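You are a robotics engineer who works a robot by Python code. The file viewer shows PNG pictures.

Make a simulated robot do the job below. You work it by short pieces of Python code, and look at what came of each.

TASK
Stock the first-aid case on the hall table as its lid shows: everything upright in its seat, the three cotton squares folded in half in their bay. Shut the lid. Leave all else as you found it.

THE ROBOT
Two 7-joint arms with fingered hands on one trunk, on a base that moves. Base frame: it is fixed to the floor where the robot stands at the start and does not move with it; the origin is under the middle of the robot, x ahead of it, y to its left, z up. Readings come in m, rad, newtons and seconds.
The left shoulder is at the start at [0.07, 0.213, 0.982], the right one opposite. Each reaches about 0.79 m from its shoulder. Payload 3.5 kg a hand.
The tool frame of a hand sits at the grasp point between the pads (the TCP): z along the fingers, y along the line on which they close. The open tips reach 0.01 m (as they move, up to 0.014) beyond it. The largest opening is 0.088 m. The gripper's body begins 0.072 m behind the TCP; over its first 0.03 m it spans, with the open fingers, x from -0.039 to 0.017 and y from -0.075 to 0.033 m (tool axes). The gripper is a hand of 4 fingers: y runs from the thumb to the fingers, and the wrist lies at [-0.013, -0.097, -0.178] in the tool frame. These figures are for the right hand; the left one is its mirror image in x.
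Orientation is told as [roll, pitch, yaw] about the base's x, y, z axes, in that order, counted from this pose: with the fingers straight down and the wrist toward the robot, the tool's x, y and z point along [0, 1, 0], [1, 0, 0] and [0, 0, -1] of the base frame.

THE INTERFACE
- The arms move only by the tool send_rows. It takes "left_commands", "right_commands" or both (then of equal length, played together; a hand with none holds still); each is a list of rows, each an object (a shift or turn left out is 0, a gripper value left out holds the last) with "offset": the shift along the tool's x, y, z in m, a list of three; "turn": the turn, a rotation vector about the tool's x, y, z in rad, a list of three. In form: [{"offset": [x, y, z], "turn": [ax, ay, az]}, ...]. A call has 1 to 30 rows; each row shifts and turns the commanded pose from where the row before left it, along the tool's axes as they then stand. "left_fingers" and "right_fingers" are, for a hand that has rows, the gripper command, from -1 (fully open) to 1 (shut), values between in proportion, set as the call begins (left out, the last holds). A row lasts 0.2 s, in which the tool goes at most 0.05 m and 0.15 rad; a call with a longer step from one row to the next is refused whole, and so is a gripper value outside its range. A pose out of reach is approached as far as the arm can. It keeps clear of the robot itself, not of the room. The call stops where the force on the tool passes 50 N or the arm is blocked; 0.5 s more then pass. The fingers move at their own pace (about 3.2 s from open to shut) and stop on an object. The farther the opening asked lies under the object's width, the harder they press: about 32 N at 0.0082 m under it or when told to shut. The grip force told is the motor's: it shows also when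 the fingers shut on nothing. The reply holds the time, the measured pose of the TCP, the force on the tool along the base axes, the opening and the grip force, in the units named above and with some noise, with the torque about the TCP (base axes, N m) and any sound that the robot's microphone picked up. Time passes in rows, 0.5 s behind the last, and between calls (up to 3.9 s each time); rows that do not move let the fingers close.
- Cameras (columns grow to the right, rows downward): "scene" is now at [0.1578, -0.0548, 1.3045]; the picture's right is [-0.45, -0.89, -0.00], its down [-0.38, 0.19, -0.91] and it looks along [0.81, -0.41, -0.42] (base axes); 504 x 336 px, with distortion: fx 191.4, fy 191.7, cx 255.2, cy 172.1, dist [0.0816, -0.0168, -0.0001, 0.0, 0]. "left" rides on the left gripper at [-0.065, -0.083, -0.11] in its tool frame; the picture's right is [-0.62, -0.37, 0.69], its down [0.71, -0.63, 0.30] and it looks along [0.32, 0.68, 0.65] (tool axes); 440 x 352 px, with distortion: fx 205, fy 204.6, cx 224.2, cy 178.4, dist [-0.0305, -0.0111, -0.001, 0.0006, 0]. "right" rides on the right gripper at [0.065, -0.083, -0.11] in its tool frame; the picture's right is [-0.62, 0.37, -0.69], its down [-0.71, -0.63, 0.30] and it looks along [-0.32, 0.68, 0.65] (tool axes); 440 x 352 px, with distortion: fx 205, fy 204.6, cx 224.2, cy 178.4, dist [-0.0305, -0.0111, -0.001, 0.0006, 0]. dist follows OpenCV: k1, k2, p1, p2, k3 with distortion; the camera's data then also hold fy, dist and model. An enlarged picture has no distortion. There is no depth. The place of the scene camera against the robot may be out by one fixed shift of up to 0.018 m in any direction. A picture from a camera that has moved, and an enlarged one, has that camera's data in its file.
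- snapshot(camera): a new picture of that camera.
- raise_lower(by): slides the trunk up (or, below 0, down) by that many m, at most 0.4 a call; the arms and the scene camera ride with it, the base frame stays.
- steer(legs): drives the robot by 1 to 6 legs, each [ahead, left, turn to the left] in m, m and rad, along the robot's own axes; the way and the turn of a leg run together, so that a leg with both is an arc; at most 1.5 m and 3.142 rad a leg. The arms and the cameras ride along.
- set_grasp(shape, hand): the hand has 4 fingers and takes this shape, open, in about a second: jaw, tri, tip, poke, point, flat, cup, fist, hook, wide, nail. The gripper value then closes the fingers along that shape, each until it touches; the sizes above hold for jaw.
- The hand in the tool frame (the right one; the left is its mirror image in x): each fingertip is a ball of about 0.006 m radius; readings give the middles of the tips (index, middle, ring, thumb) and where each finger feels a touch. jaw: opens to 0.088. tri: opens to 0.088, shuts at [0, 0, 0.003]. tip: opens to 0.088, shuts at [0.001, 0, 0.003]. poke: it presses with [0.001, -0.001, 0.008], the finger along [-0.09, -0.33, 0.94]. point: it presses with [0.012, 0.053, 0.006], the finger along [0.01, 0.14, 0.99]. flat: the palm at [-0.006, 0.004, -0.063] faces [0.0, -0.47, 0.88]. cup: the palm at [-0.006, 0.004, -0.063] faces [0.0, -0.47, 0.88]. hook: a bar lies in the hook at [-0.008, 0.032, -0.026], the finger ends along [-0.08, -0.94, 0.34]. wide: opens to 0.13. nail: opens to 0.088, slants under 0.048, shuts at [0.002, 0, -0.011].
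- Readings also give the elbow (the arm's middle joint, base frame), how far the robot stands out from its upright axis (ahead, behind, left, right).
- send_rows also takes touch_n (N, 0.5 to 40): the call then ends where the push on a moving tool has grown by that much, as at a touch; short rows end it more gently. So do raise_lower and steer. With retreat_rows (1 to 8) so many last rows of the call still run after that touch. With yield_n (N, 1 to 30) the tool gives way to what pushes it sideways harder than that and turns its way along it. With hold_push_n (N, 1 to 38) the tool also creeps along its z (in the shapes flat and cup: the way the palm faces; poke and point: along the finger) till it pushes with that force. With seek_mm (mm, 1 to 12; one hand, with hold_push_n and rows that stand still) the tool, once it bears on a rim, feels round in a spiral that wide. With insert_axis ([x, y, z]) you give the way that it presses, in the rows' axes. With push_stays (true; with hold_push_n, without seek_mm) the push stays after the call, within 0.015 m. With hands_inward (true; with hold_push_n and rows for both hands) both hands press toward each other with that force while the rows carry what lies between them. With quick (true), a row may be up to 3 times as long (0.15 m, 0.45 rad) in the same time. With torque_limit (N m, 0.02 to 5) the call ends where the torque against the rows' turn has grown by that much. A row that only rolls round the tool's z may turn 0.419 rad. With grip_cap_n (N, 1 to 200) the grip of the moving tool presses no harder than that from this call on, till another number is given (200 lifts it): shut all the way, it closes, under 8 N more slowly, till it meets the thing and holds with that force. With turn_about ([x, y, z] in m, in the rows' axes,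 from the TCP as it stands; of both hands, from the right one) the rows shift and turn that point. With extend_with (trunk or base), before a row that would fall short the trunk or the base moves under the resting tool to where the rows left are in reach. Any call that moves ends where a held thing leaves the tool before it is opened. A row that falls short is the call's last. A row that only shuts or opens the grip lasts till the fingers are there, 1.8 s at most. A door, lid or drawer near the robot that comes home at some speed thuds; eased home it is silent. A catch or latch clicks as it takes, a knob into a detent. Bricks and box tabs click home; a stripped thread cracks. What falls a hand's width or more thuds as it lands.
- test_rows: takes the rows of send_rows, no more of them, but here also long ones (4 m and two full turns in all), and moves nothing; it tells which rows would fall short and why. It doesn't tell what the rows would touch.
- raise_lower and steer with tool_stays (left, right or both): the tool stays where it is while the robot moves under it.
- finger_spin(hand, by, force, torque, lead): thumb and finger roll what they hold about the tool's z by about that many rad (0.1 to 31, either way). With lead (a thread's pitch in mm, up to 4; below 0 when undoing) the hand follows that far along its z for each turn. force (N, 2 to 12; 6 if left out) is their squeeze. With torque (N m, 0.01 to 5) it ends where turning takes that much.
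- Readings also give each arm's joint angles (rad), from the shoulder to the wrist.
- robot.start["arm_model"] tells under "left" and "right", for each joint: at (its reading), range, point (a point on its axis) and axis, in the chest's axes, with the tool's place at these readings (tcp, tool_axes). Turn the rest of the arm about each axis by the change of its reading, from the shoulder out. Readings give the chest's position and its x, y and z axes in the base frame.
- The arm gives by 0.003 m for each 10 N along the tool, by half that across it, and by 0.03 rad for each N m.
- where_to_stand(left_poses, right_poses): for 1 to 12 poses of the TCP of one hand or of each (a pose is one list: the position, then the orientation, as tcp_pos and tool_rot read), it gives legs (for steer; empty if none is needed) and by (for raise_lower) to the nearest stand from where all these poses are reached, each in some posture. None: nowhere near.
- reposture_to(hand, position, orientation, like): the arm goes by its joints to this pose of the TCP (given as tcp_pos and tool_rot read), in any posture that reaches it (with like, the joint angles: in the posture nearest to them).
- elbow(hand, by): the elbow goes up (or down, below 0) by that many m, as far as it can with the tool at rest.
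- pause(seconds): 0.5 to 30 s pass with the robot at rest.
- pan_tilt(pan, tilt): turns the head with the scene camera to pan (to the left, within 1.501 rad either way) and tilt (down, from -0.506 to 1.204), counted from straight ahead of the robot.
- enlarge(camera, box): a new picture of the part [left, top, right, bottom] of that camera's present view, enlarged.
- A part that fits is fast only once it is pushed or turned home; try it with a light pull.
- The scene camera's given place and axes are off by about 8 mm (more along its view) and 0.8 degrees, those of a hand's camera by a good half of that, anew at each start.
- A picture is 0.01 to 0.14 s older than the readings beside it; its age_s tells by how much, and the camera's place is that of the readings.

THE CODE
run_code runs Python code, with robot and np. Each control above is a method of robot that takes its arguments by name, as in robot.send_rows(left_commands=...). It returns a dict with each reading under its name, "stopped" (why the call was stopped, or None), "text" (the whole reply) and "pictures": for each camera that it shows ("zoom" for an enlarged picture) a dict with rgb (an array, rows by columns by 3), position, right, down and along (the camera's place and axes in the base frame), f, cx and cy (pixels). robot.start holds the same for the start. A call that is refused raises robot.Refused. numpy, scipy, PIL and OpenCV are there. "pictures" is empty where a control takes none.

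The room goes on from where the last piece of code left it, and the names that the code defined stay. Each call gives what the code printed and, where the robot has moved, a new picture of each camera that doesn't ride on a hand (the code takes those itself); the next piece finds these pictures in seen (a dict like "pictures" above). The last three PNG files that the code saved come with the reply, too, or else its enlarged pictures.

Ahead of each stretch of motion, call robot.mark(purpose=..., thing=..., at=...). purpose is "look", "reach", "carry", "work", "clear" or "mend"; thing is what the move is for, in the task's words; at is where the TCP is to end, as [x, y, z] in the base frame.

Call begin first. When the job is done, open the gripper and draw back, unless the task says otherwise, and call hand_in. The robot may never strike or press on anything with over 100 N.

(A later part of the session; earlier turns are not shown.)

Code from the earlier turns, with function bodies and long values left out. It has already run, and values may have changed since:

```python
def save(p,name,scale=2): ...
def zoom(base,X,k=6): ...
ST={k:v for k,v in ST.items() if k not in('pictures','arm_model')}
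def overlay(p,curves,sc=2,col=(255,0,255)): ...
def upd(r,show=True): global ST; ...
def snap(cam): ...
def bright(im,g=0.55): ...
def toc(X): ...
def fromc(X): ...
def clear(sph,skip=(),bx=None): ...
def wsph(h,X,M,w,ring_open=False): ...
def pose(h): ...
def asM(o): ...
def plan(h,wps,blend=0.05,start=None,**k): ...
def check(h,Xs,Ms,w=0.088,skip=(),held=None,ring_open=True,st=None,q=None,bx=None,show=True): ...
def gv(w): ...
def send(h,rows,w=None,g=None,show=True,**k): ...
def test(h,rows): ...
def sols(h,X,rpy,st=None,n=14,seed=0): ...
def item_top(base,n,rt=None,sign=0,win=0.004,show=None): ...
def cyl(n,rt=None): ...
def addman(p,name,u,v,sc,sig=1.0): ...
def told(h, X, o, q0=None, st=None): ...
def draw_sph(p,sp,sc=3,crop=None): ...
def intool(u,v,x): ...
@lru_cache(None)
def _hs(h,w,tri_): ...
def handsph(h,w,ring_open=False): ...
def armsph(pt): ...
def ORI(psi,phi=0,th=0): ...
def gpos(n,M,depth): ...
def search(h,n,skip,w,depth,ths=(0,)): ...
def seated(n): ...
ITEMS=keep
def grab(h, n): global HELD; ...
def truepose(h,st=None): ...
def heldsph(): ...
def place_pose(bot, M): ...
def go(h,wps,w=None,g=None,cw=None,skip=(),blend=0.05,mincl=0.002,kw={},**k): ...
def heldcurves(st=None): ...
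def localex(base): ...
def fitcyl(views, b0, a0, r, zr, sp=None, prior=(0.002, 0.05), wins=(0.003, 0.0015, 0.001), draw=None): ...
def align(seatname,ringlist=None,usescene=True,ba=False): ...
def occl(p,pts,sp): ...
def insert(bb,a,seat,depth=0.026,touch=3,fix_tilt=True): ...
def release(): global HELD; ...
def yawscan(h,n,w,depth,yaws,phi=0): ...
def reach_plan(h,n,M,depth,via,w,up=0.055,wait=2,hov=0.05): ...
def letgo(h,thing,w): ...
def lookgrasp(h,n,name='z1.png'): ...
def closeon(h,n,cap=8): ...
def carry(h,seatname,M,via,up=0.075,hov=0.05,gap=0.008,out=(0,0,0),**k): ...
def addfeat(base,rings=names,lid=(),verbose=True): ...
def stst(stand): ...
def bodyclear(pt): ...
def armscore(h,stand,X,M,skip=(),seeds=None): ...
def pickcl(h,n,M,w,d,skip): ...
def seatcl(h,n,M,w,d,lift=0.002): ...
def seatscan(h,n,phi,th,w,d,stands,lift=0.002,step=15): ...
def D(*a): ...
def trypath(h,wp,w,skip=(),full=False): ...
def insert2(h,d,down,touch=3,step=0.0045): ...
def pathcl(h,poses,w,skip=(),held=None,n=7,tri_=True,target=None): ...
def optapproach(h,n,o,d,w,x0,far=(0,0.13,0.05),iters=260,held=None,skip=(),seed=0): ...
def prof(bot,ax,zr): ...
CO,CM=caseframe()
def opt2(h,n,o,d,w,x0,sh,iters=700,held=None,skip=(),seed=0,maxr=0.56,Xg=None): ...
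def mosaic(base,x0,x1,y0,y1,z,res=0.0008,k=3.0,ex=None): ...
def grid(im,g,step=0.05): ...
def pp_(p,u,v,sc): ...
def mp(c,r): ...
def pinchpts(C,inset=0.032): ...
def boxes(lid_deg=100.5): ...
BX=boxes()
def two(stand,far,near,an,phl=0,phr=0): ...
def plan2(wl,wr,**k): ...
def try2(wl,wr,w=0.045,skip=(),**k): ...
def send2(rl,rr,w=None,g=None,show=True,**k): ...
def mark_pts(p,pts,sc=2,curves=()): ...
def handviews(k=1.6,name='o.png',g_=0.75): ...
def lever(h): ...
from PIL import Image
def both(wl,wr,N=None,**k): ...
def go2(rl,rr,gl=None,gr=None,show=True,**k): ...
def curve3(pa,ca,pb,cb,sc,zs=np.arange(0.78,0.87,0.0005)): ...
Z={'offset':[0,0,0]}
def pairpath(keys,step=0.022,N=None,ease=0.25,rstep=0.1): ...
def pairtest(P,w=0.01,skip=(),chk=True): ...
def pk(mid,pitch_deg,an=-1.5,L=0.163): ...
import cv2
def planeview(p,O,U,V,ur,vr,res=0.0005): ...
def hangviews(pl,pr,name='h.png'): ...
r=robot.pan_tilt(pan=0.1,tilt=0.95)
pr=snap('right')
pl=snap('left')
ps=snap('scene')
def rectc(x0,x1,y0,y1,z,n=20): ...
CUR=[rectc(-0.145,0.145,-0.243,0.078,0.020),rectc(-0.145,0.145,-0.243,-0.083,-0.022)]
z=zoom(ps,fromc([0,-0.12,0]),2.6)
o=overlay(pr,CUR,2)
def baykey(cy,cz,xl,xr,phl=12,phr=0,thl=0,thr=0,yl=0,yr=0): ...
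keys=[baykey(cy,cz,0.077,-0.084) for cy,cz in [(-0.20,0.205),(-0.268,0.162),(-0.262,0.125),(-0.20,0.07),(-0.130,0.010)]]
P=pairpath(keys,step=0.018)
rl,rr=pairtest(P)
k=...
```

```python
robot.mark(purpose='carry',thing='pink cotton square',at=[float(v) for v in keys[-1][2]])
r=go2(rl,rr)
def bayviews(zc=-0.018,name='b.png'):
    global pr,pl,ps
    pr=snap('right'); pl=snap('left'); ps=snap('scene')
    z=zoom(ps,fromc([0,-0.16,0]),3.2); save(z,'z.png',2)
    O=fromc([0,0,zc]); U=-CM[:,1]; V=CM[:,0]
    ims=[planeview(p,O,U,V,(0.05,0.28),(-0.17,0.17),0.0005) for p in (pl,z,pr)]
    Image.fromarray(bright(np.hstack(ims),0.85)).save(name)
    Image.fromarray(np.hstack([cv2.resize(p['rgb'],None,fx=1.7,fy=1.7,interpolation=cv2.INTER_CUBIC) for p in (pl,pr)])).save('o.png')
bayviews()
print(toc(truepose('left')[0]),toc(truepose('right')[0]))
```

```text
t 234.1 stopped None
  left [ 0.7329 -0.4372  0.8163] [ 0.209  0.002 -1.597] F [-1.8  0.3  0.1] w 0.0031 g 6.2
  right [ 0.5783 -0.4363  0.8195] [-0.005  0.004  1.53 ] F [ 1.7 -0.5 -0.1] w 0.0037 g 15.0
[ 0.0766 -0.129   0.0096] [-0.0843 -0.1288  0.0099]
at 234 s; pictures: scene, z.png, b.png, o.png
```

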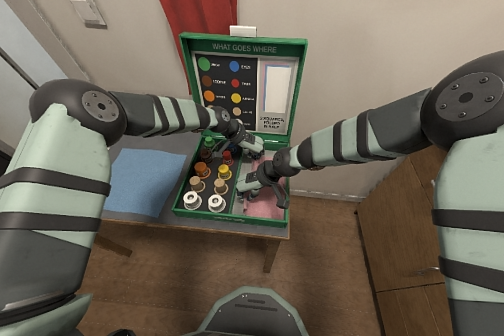

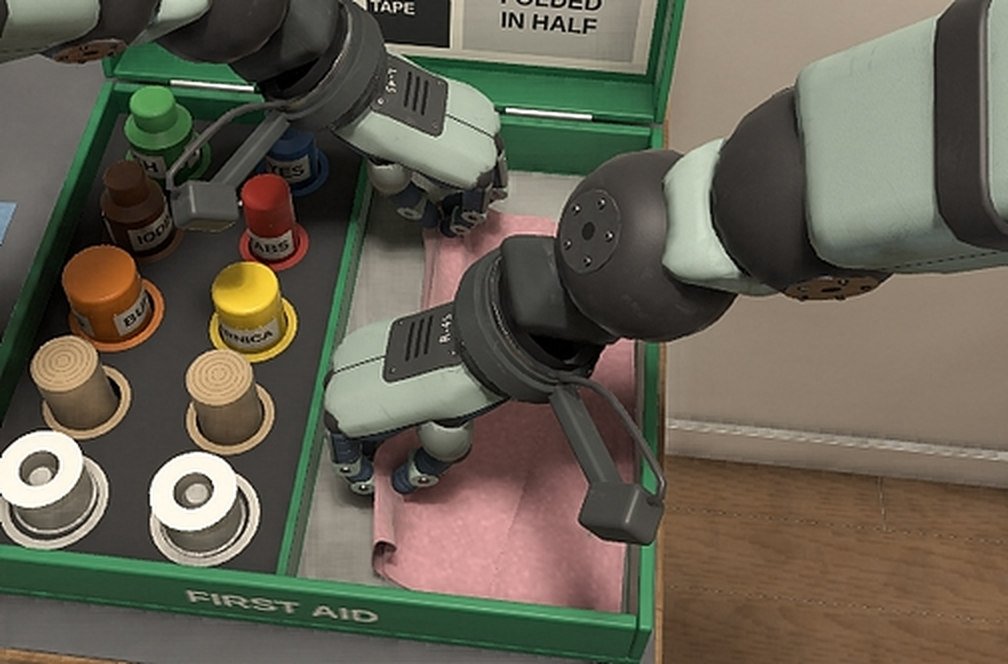

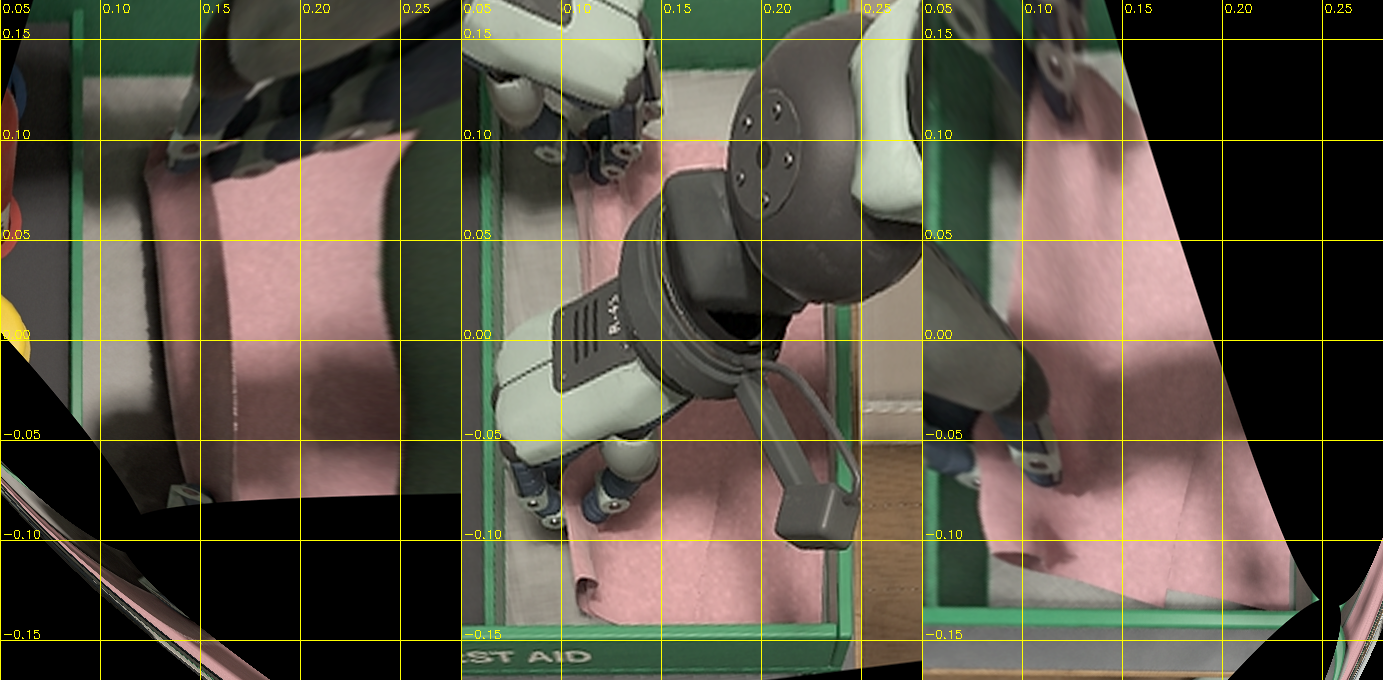

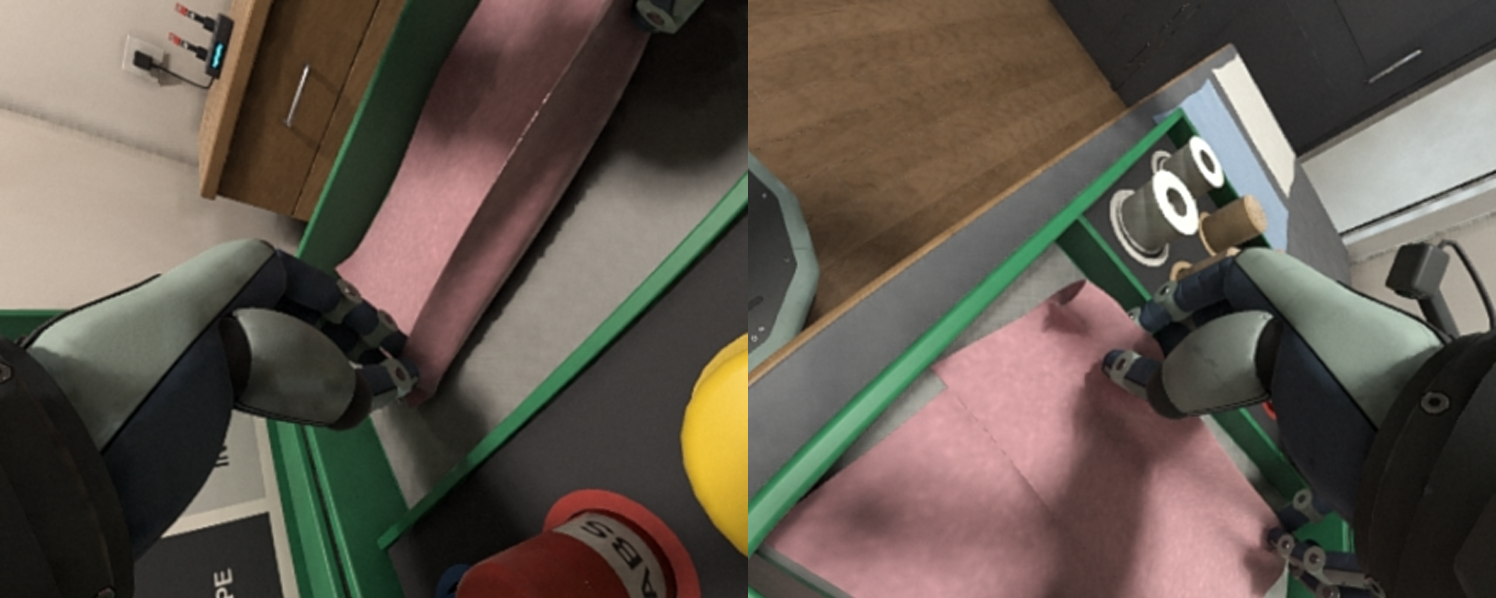

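```python
keys=[baykey(-0.138,-0.002,0.077,-0.084,thl=-5,thr=9,yl=0.002,yr=-0.001),baykey(-0.158,-0.0075,0.077,-0.084,thl=-9,thr=16,yl=0.004,yr=-0.003)]
P=pairpath(keys,N=8); rl,rr=pairtest(P)
```

```text
rows 8 spacing [0.1547 0.1548 0.1549 0.1552 0.1553] max step 0.008
['every row is in reach']
8 rows; ik err 0.0 q [ 1.8   0.2   0.54  1.17 -0.3  -0.57 -1.6 ] elbow [ 0.5  -0.22  1.12] [('floor', 1, 7), ('table', 9, 7), ('foam', 24, 2), ('arnica', 24, 7), ('crepe2', 31, 7), ('tabs', 33, 6)]
8 rows; ik err 0.0 q [ 2.12  0.01  0.66  1.74  0.23 -0.33 -1.3 ] elbow [ 0.48 -0.68  1.22] [('floor', 4, 7), ('table', 12, 7), ('foam', 27, 2), ('crepe2', 42, 1), ('tape2', 42, 1), ('cF', 51, 7)]
at 234 s; pictures: scene
```

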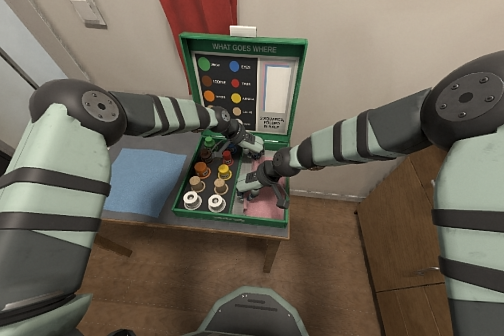

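```python
robot.mark(purpose='work',thing='pink cotton square',at=[float(v) for v in keys[-1][2]])
r=go2(rl,rr)
bayviews()
print(toc(truepose('left')[0]),toc(truepose('right')[0]))
```

```text
t 236.0 stopped None
  left [ 0.7323 -0.4626  0.7997] [ 0.204 -0.152 -1.634] F [-2.1  0.5  0.1] w 0.0031 g 6.8
  right [ 0.5779 -0.4672  0.805 ] [-0.003  0.279  1.532] F [1.3 1.  5. ] w 0.0037 g 15.2
[ 0.0768 -0.1542 -0.007 ] [-0.0836 -0.1601 -0.0053]
at 236 s; pictures: scene, z.png, b.png, o.png
```

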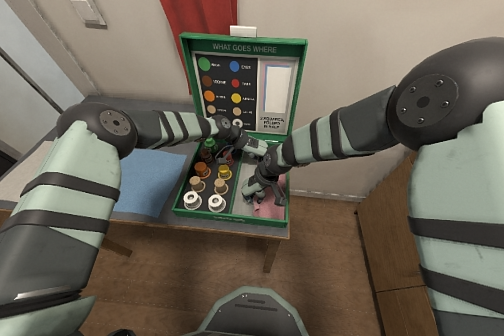

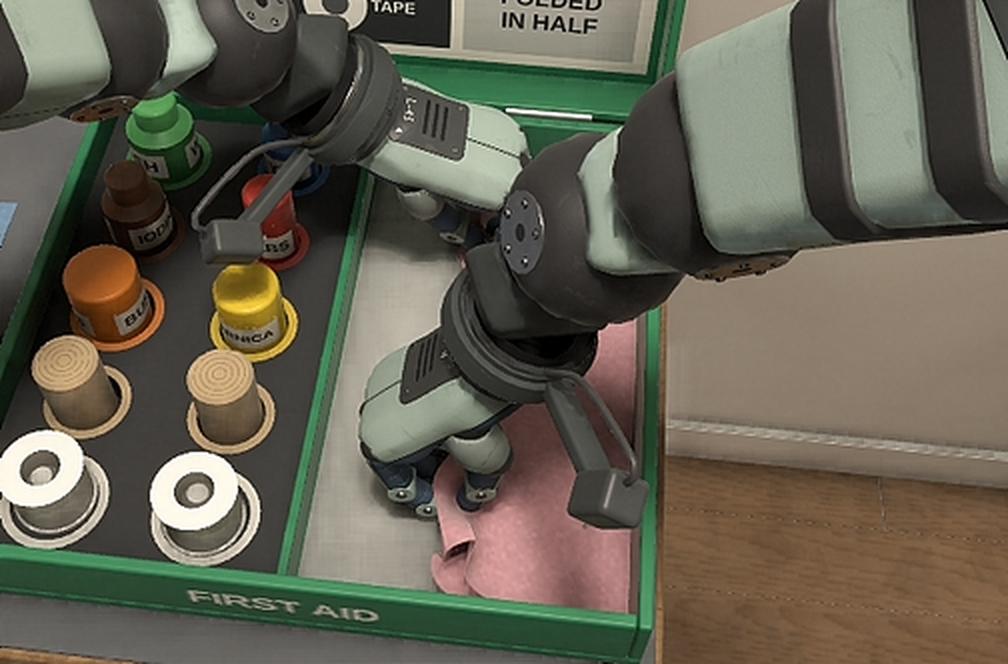

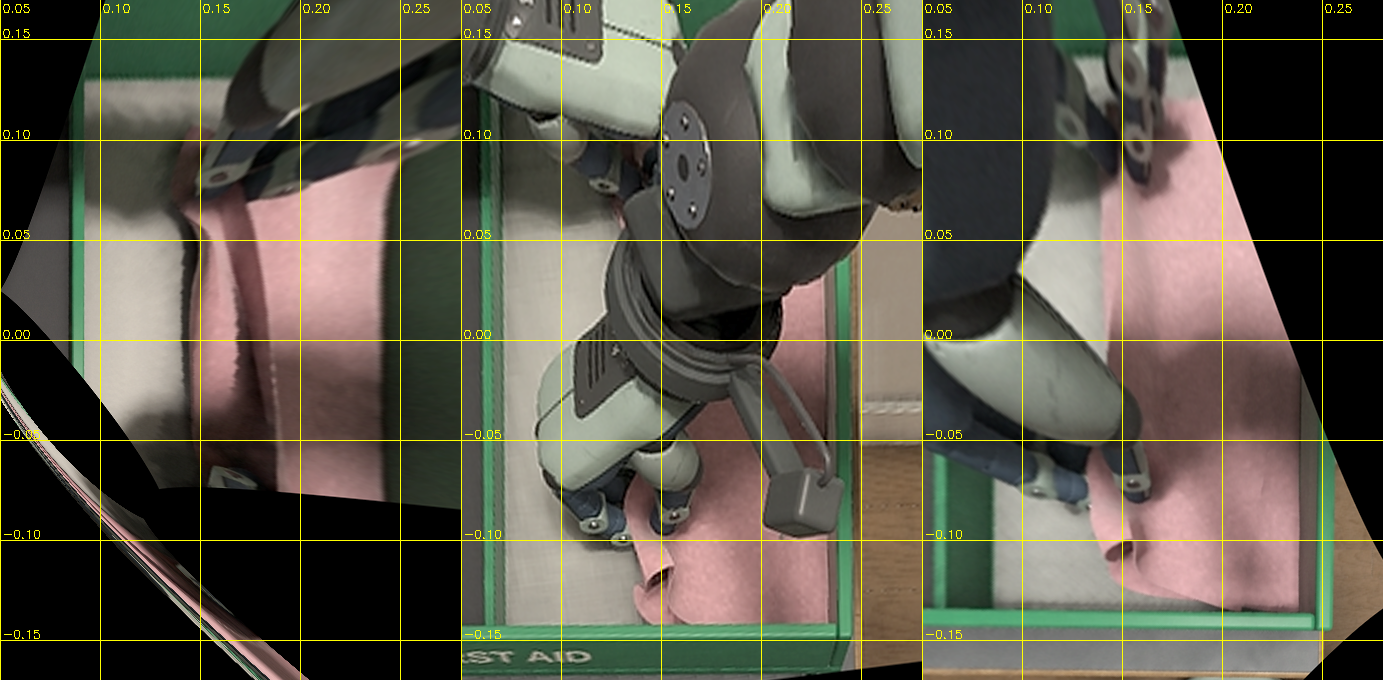

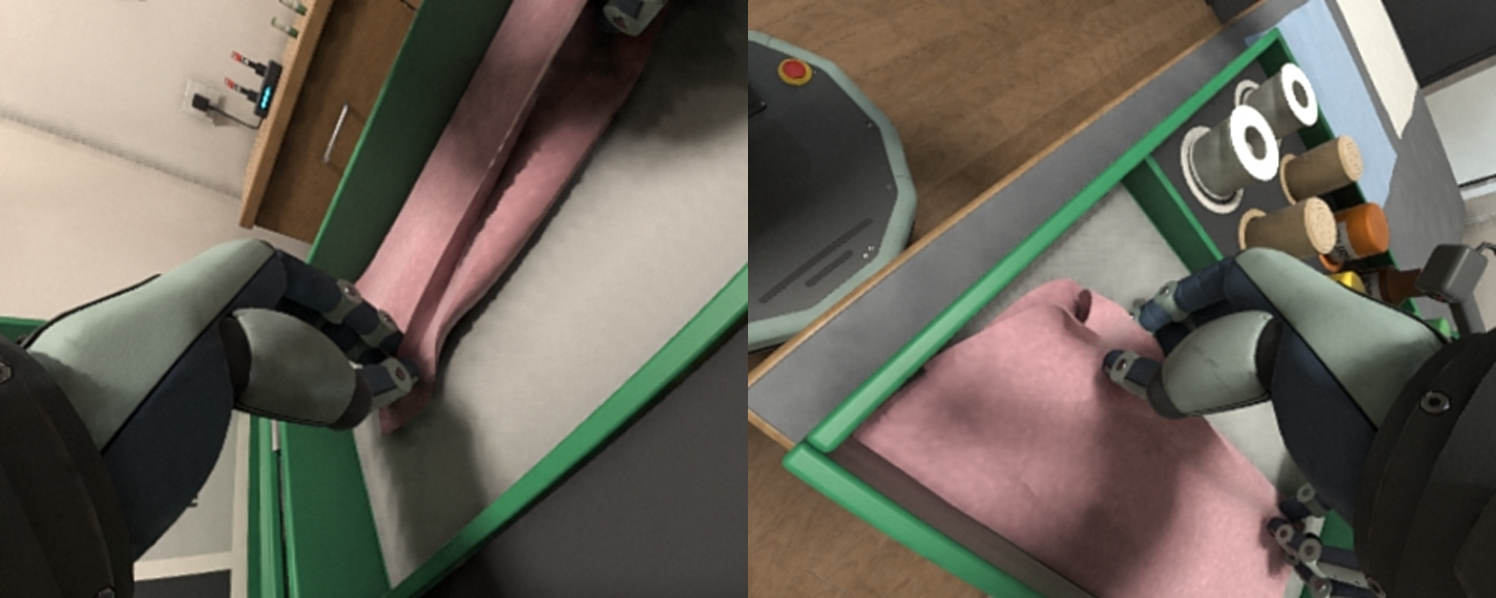

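```python
z1=robot.enlarge(camera='right',box=[40,150,300,352])['pictures']['zoom']
def enh(im,s=2):
    g=im.astype(np.float32); b=cv2.GaussianBlur(g,(0,0),6); g=cv2.GaussianBlur(g,(0,0),0.6)
    e=np.clip(150*(g/np.maximum(b,1))**3*(b/ b.mean(2,keepdims=True).clip(1)),0,255).astype(np.uint8)
    return cv2.resize(e,None,fx=s,fy=s,interpolation=cv2.INTER_CUBIC)
Image.fromarray(np.hstack([cv2.resize(z1['rgb'],None,fx=1.8,fy=1.8,interpolation=cv2.INTER_CUBIC),enh(z1['rgb'],1.8)])).save('z1.png')
z2=zoom(ps,fromc([-0.08,-0.19,-0.015]),6)
Image.fromarray(np.hstack([cv2.resize(z2['rgb'],None,fx=1.6,fy=1.6,interpolation=cv2.INTER_CUBIC),enh(z2['rgb'],1.6)])).save('z2.png')
```

```text
at 236 s; pictures: z1.png, z2.png
```

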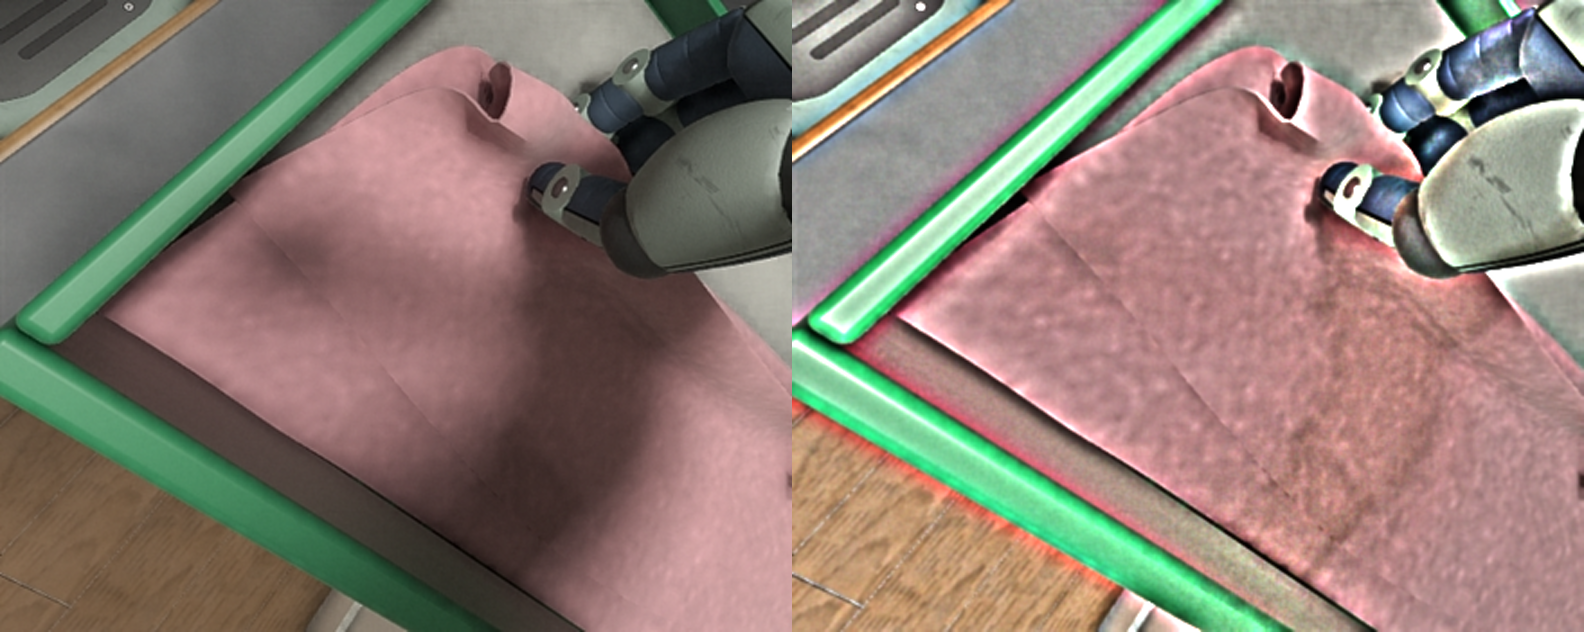

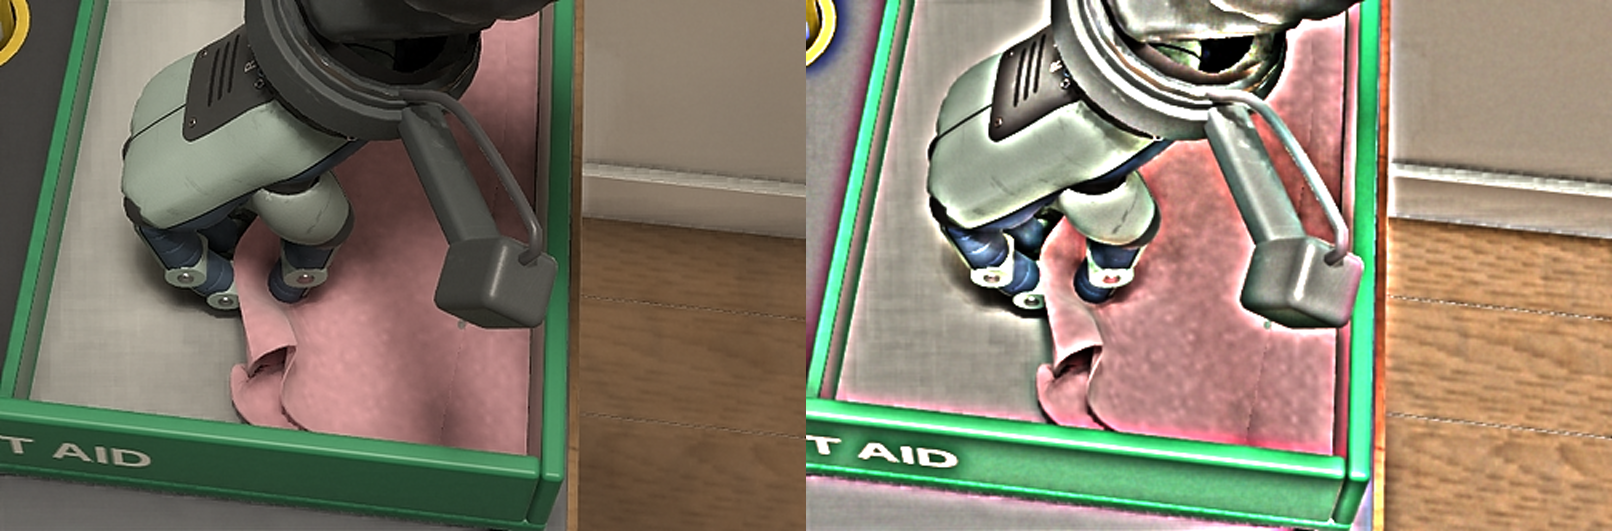

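```python
a=told('left',fromc([0.077,-0.143,-0.0085]),D(-91.5,12,-2)); b=told('right',fromc([-0.084,-0.152,-0.0075]),D(88.5,0,2))
P=pairpath([(a[0],a[1],b[0],b[1])],N=6,ease=0.15); rl,rr=pairtest(P,w=0.034)
robot.mark(purpose='work',thing='pink cotton square',at=[float(v) for v in b[0]])
r=go2(rl,rr,gl=gv(0.028),gr=gv(0.034))
bayviews()
print(toc(truepose('left')[0]),toc(truepose('right')[0]),ST['left_fingertips'],ST['right_fingertips'])
```

```text
rows 6 spacing [0.1547 0.1548 0.1552 0.1554 0.1555] max step 0.002
['every row is in reach']
6 rows; ik err 0.0 q [ 1.86  0.15  0.48  1.2  -0.22 -0.54 -1.58] elbow [ 0.5  -0.23  1.14] [('floor', 0, 0), ('table', 8, 0), ('foam', 24, 5), ('arnica', 26, 0), ('crepe2', 33, 0), ('tabs', 34, 0)]
6 rows; ik err 0.0 q [ 2.07  0.14  0.59  1.8  -0.02 -0.24 -1.37] elbow [ 0.48 -0.72  1.2 ] [('floor', 3, 0), ('table', 11, 0), ('foam', 35, 5), ('cR', 50, 0), ('cF', 51, 5), ('tape2', 57, 1)]
t 238.3 stopped None
  left [ 0.7331 -0.4519  0.7981] [ 0.199 -0.035 -1.602] F [-0.5  0.5  0. ] w 0.0282 g 0.2
  right [ 0.5765 -0.4604  0.8029] [-0.002  0.035  1.538] F [ 1.  -0.1  6.2] w 0.0375 g 0.1
[ 0.0773 -0.1436 -0.0086] [-0.0852 -0.1528 -0.0066] [[-0.0049, 0.0204, 0.0032], [0.0085, 0.02, 0.0035], [0.0221, 0.0214, 0.0005], [-0.0003, -0.0211, 0.002]] [[0.0052, 0.0265, 0.0033], [-0.0085, 0.0255, 0.0031], [-0.023, 0.023, 0.0001], [0.0003, -0.0237, 0.0023]]
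at 238 s; pictures: scene, z.png, b.png, o.png
```

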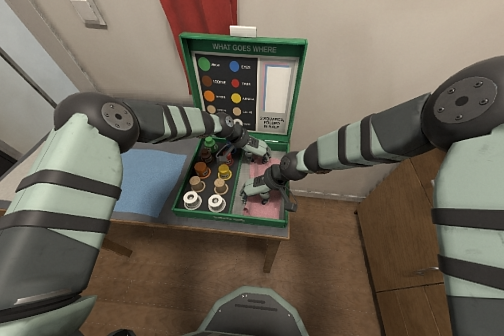

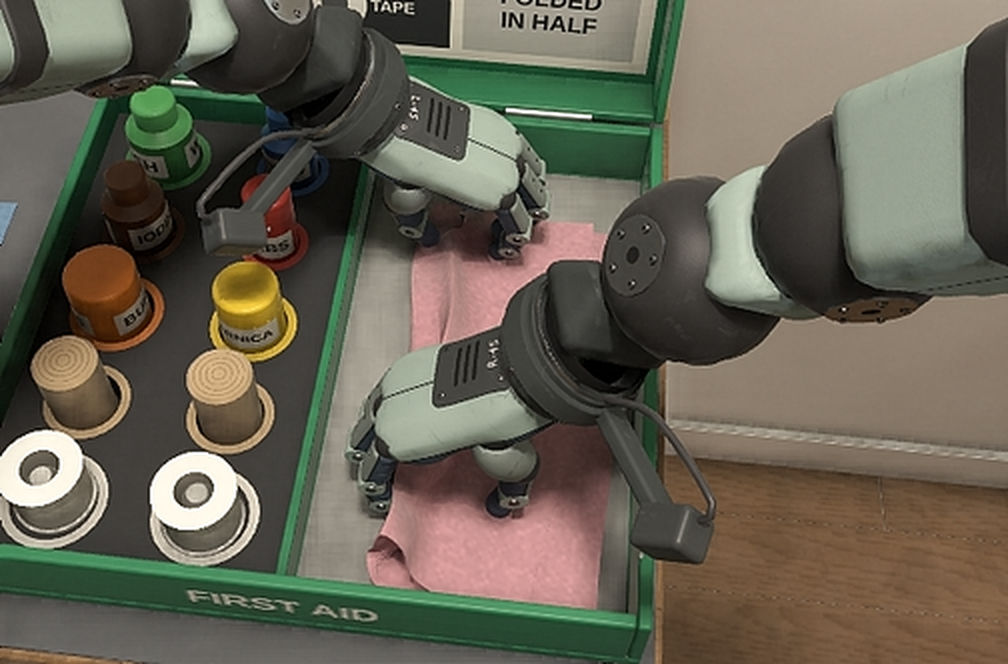

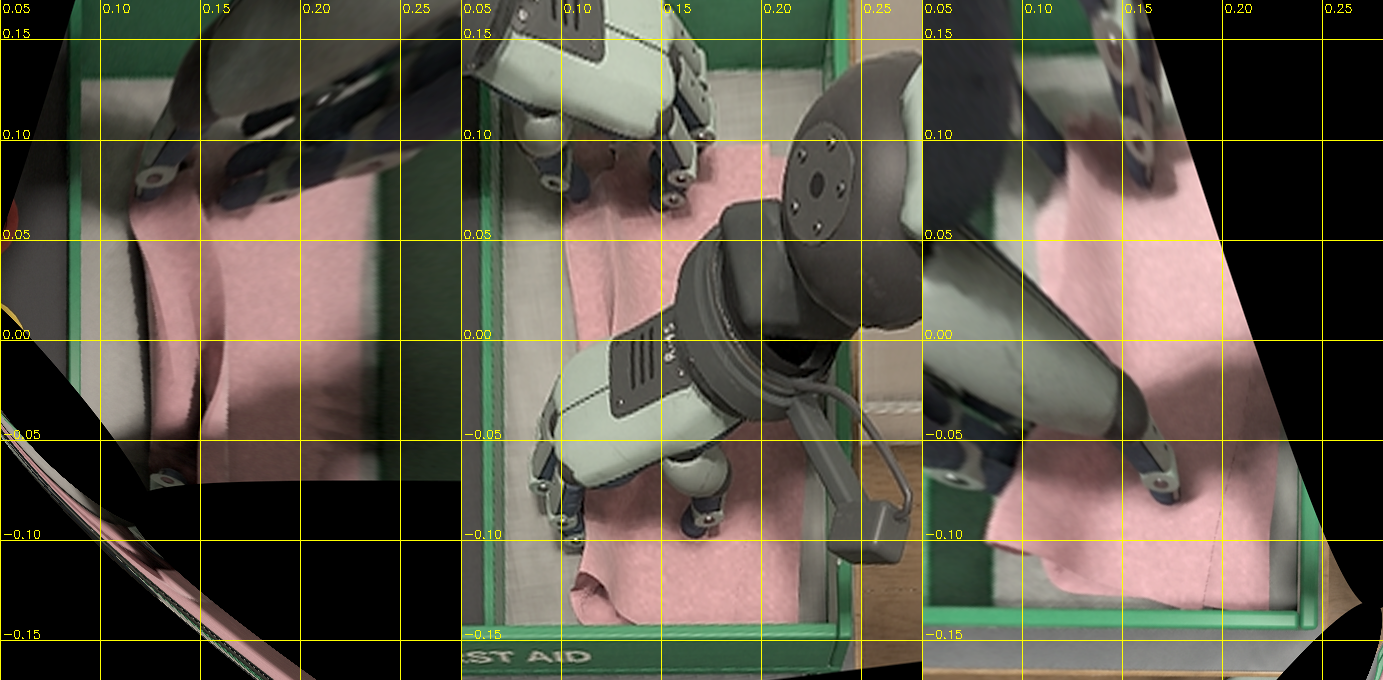

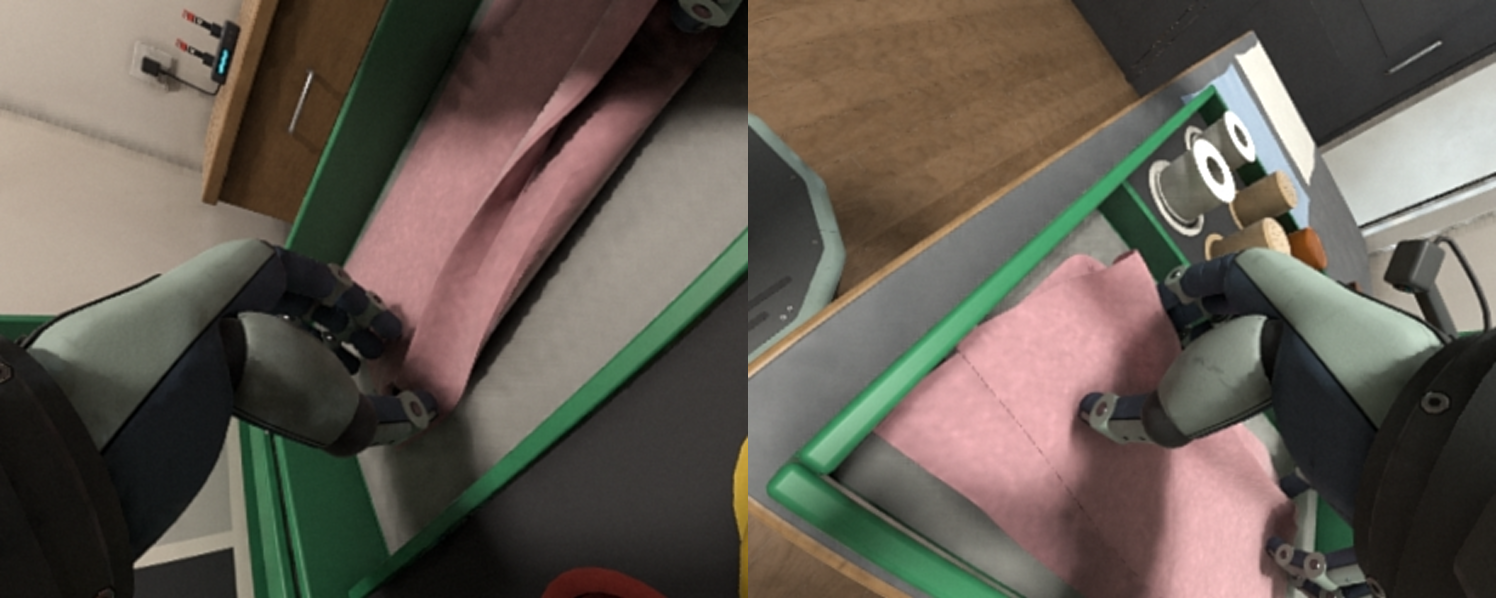

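```python
print(lever('right'),lever('left'))
def tipworld(h,X,M,i): return X+M@np.array(ST[h+'_fingertips'][i])
XTl,MTl=truepose('left'); XTr,MTr=truepose('right')
print([np.round(toc(tipworld('left',XTl,MTl,i)),4) for i in range(4)]); print([np.round(toc(tipworld('right',XTr,MTr,i)),4) for i in range(4)])
def attip(h,i,Pc,M):
    X=fromc(Pc)-M@np.array(ST[h+'_fingertips'][i]); return told(h,X,M)
Ml=D(-91.5,6,11); Mr=D(88.5,0,-13)
a=attip('left',0,[0.068,-0.168,-0.0115],Ml); b=attip('right',3,[-0.087,-0.176,-0.0105],Mr)
P=pairpath([(a[0],a[1],b[0],b[1])],N=5,ease=0.2); rl,rr=pairtest(P,w=0.036)
a2=attip('left',0,[0.068,-0.193,-0.0125],Ml); b2=attip('right',3,[-0.087,-0.216,-0.0125],Mr)
for h,q,w in (('left',a2,0.028),('right',b2,0.036)):
    c=clear(wsph(h,q[0],q[1],w,True)); print('  ',h,sorted([(round(v*1000),n) for n,v in c.items()])[:5])
```

```text
(6.2, 0.028) (0.1, 0.405)
[array([ 0.073 , -0.1641, -0.0119]), array([ 0.0862, -0.1637, -0.0095]), array([ 0.0989, -0.1649, -0.0038]), array([ 0.0774, -0.1226, -0.0114])]
[array([-0.0905, -0.1265, -0.0107]), array([-0.0768, -0.1274, -0.0105]), array([-0.0623, -0.1297, -0.0074]), array([-0.0853, -0.1766, -0.0081])]
rows 5 spacing [0.1565 0.1556 0.1547 0.1539 0.1534] max step 0.002
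['every row is in reach']
5 rows; ik err 0.0 q [ 1.9  -0.01  0.46  1.1  -0.01 -0.69 -1.48] elbow [ 0.5  -0.28  1.16] [('floor', 2, 3), ('table', 10, 3), ('foam', 25, 0), ('arnica', 39, 0), ('tabs', 43, 0), ('crepe2', 44, 0)]
5 rows; ik err 0.0 q [ 2.01  0.26  0.48  1.84 -0.34 -0.2  -1.48] elbow [ 0.49 -0.76  1.18] [('floor', 4, 4), ('table', 12, 4), ('foam', 37, 0), ('cR', 40, 4), ('cF', 48, 4), ('tape2', 59, 0)]
   left [(1, 'floor'), (9, 'table'), (21, 'cR'), (46, 'cB'), (53, 'lidB')]
   right [(1, 'cR'), (2, 'floor'), (10, 'table'), (47, 'cF'), (82, 'foam')]
at 238 s; pictures: scene
```

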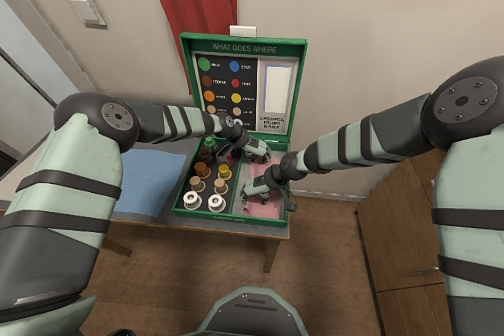

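```python
Mr=D(88.5,0,-9.5)
b=attip('right',3,[-0.087,-0.176,-0.0105],Mr)
P=pairpath([(a[0],a[1],b[0],b[1])],N=5,ease=0.2); rl,rr=P[0][0],P[1][0]
robot.mark(purpose='work',thing='pink cotton square',at=[float(v) for v in b[0]+np.array([0,-0.034,0])])
r=go2(rl,rr)
XL,ML=pose('left'); XR,MR=pose('right')
P=pairpath([(XL+CM@np.array([0,-0.011,0]),ML,XR+CM@np.array([0,-0.018,0]),MR)],N=4,ease=0.15); rl,rr=P[0][0],P[1][0]
r=go2([Z]*2+rl,[Z]*2+rr,hold_push_n=1.5)
bayviews()
XTl,MTl=truepose('left'); XTr,MTr=truepose('right')
print([np.round(toc(tipworld('left',XTl,MTl,i)),4) for i in range(4)]); print([np.round(toc(tipworld('right',XTr,MTr,i)),4) for i in range(4)])
```

```text
t 240.7 stopped None
  left [ 0.7288 -0.4562  0.8025] [ 0.105  0.192 -1.578] F [-0.7  0.6 -0.7] w 0.0282 g 0.1
  right [ 0.5759 -0.4618  0.8053] [-0.007 -0.152  1.533] F [ 0.8 -1.9  8.5] w 0.0329 g 0.0
t 242.4 stopped None
  left [ 0.7282 -0.4656  0.8009] [ 0.105  0.19  -1.576] F [-0.4  1.3  3.3] w 0.0279 g 0.0
  right [ 0.574  -0.4796  0.8048] [-0.003 -0.156  1.532] F [0.4 0.3 3.2] w 0.0341 g 0.0
[array([ 0.0695, -0.1759, -0.0129]), array([ 0.0819, -0.1766, -0.0121]), array([ 0.0951, -0.1785, -0.0079]), array([ 0.072 , -0.1366, -0.0039])]
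[array([-0.0921, -0.1489, -0.0043]), array([-0.0776, -0.1485, -0.0044]), array([-0.0636, -0.1491, -0.0002]), array([-0.0871, -0.1944, -0.0093])]
at 243 s; pictures: scene, z.png, b.png, o.png
```

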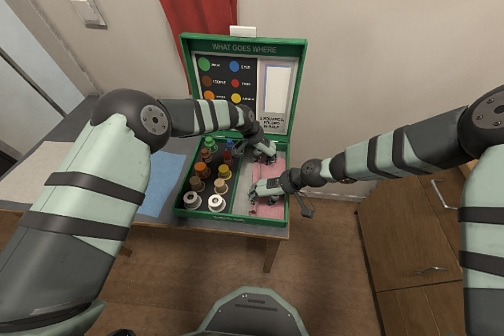

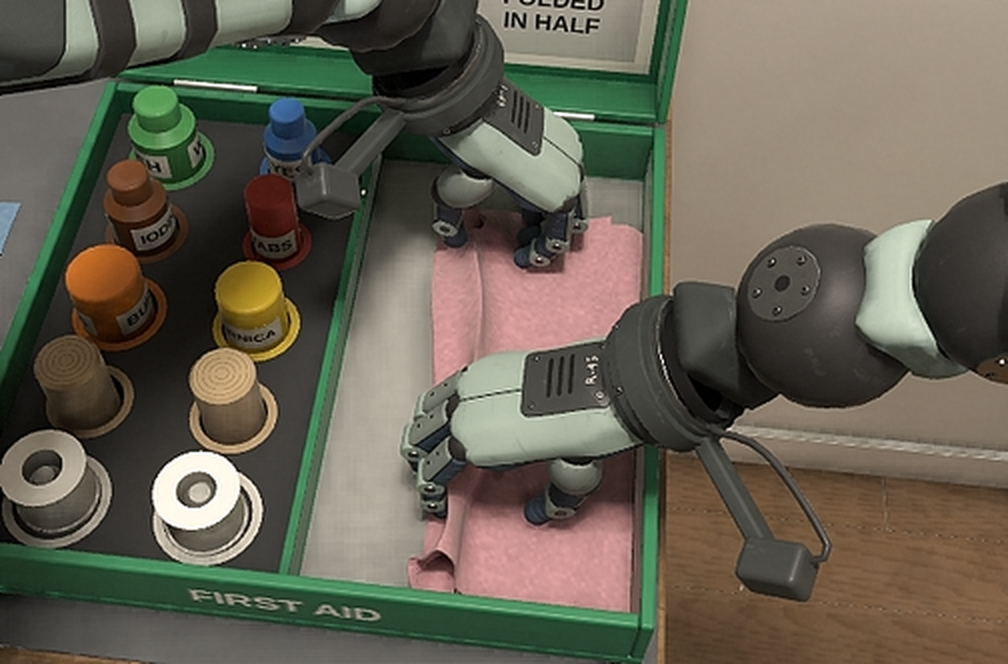

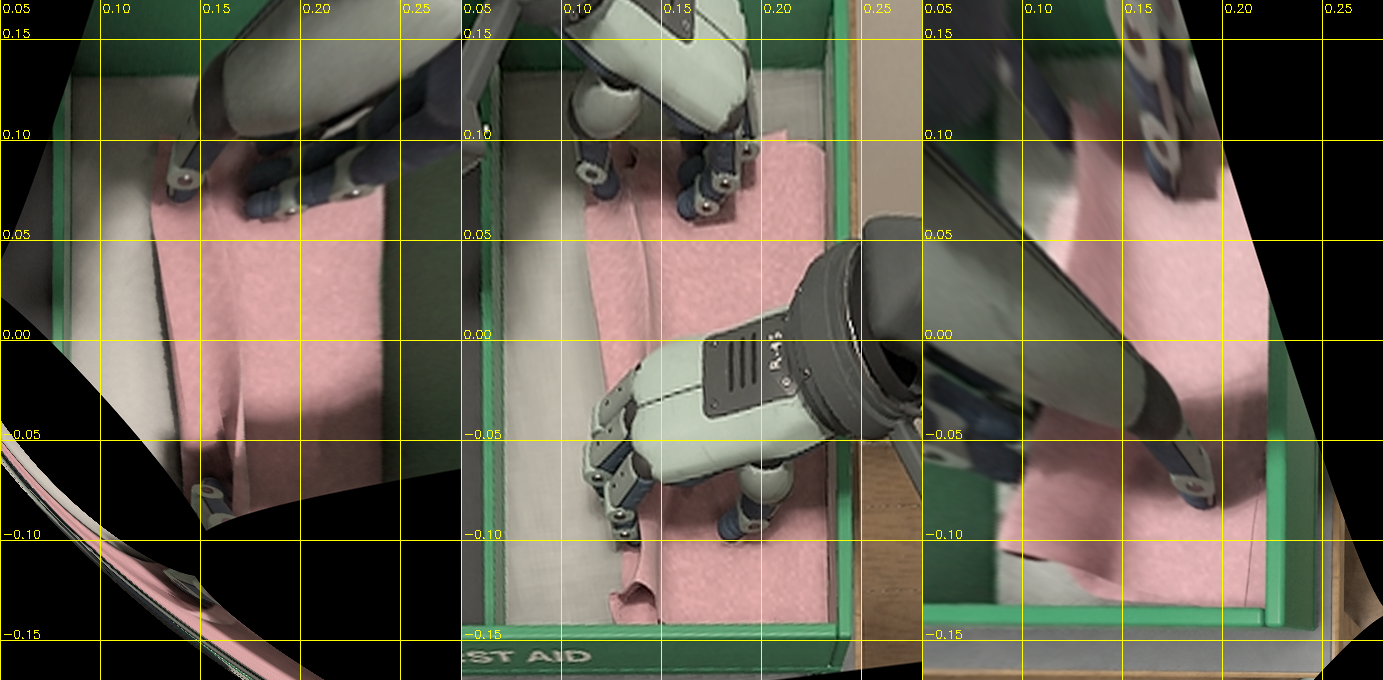

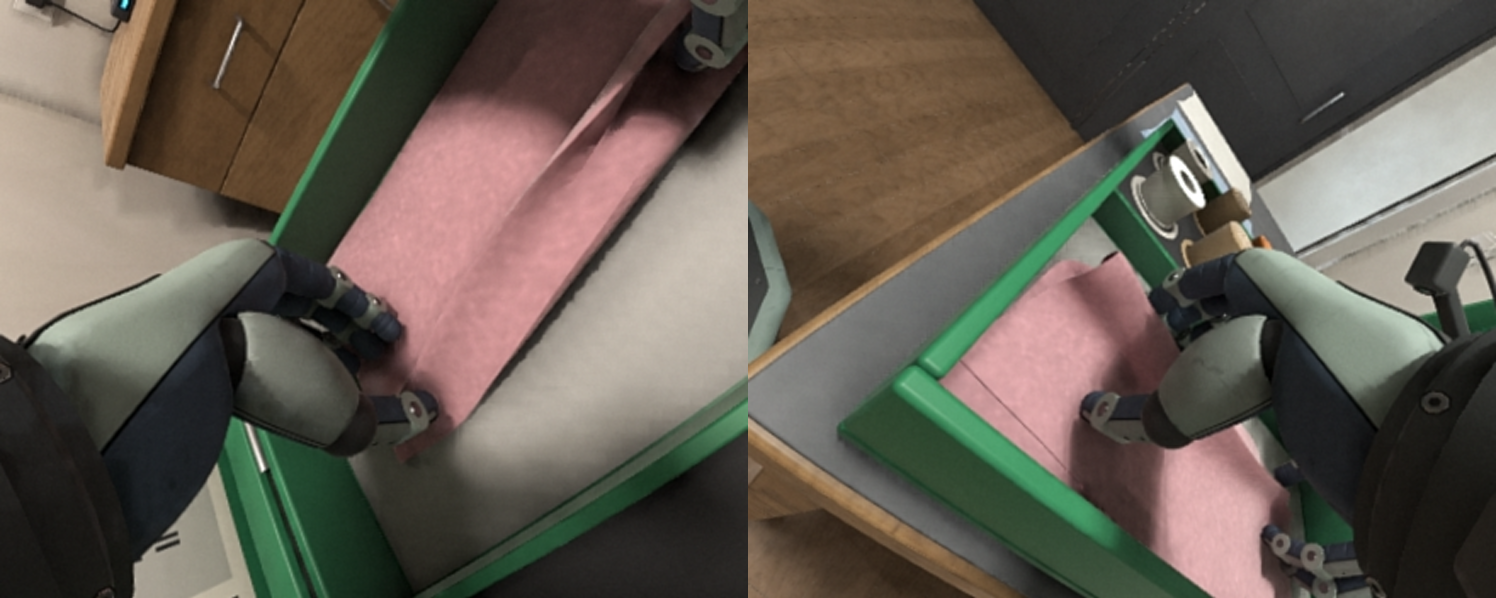

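```python
Pl=toc(tipworld('left',XTl,MTl,0)); Pr=toc(tipworld('right',XTr,MTr,3))
Ml=D(-91.5,4,-2); Mr=D(88.5,0,-2.0)
a=attip('left',0,Pl+[0,0,0.0006],Ml); b=attip('right',3,Pr+[0,0,0.0005],Mr)
P=pairpath([(a[0],a[1],b[0],b[1])],N=4,ease=0.2); rl,rr=P[0][0],P[1][0]
robot.mark(purpose='work',thing='pink cotton square',at=[float(v) for v in b[0]])
r=go2(rl,rr); print(lever('left'),lever('right'))
XTl,MTl=truepose('left'); XTr,MTr=truepose('right')
print([np.round(toc(tipworld('left',XTl,MTl,i)),4) for i in range(4)]); print([np.round(toc(tipworld('right',XTr,MTr,i)),4) for i in range(4)])
print(r['text'][:100]); print([l for l in r['text'].split('\n') if 'touch' in l or 'feel' in l])
```

```text
t 243.9 stopped None
  left [ 0.7284 -0.4649  0.797 ] [ 0.066 -0.028 -1.597] F [-0.4  0.9  3.3] w 0.0301 g 1.0
  right [ 0.5744 -0.4795  0.803 ] [ 0.    -0.03   1.531] F [ 0.4 -0.4  3.6] w 0.0332 g 0.1
(3.3, -0.011) (3.6, 0.003)
[array([ 0.0684, -0.1786, -0.0124]), array([ 0.0817, -0.1768, -0.012 ]), array([ 0.095, -0.178, -0.008]), array([ 0.0727, -0.1357, -0.0124])]
[array([-0.0919, -0.1492, -0.0094]), array([-0.0774, -0.1488, -0.0097]), array([-0.0634, -0.1489, -0.0055]), array([-0.0862, -0.1976, -0.0096])]
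time: 243.9
left_tcp_pos: [0.7284, -0.4649, 0.797]
left_tool_rot: [0.066, -0.028, -1.597]
left_conta
[]
at 244 s; pictures: scene
```

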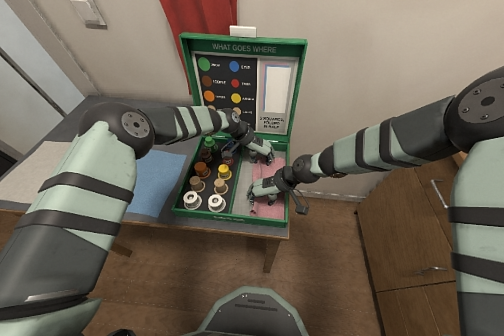

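```python
XL,ML=pose('left'); XR,MR=pose('right')
dl=[float(v) for v in ML.T@(CM@np.array([0,-0.002,0]))]
rl=[{'offset':dl}]*4+[Z]*3; rr=[Z]*7
r=go2(rl,rr,gl=gv(0.050),gr=gv(0.069),hold_push_n=3); print(lever('left'),lever('right'))
bayviews()
XTl,MTl=truepose('left'); XTr,MTr=truepose('right')
print([np.round(toc(tipworld('left',XTl,MTl,i)),4) for i in range(4)]); print([np.round(toc(tipworld('right',XTr,MTr,i)),4) for i in range(4)])
```

```text
t 246.7 stopped None
  left [ 0.7289 -0.4727  0.7973] [ 0.068 -0.026 -1.597] F [-0.9  0.7  1.6] w 0.0512 g 0.1
  right [ 0.5747 -0.48    0.8012] [ 0.    -0.026  1.533] F [ 0.4 -1.3  5.3] w 0.0673 g 0.0
(1.7, -0.012) (5.3, -0.04)
[array([ 0.0683, -0.1965, -0.0117]), array([ 0.0831, -0.1952, -0.0114]), array([ 0.0967, -0.1968, -0.0078]), array([ 0.0737, -0.1312, -0.0124])]
[array([-0.0906, -0.1319, -0.0105]), array([-0.0778, -0.1325, -0.0101]), array([-0.0626, -0.1309, -0.007 ]), array([-0.0874, -0.2138, -0.0113])]
at 247 s; pictures: scene, z.png, b.png, o.png
```

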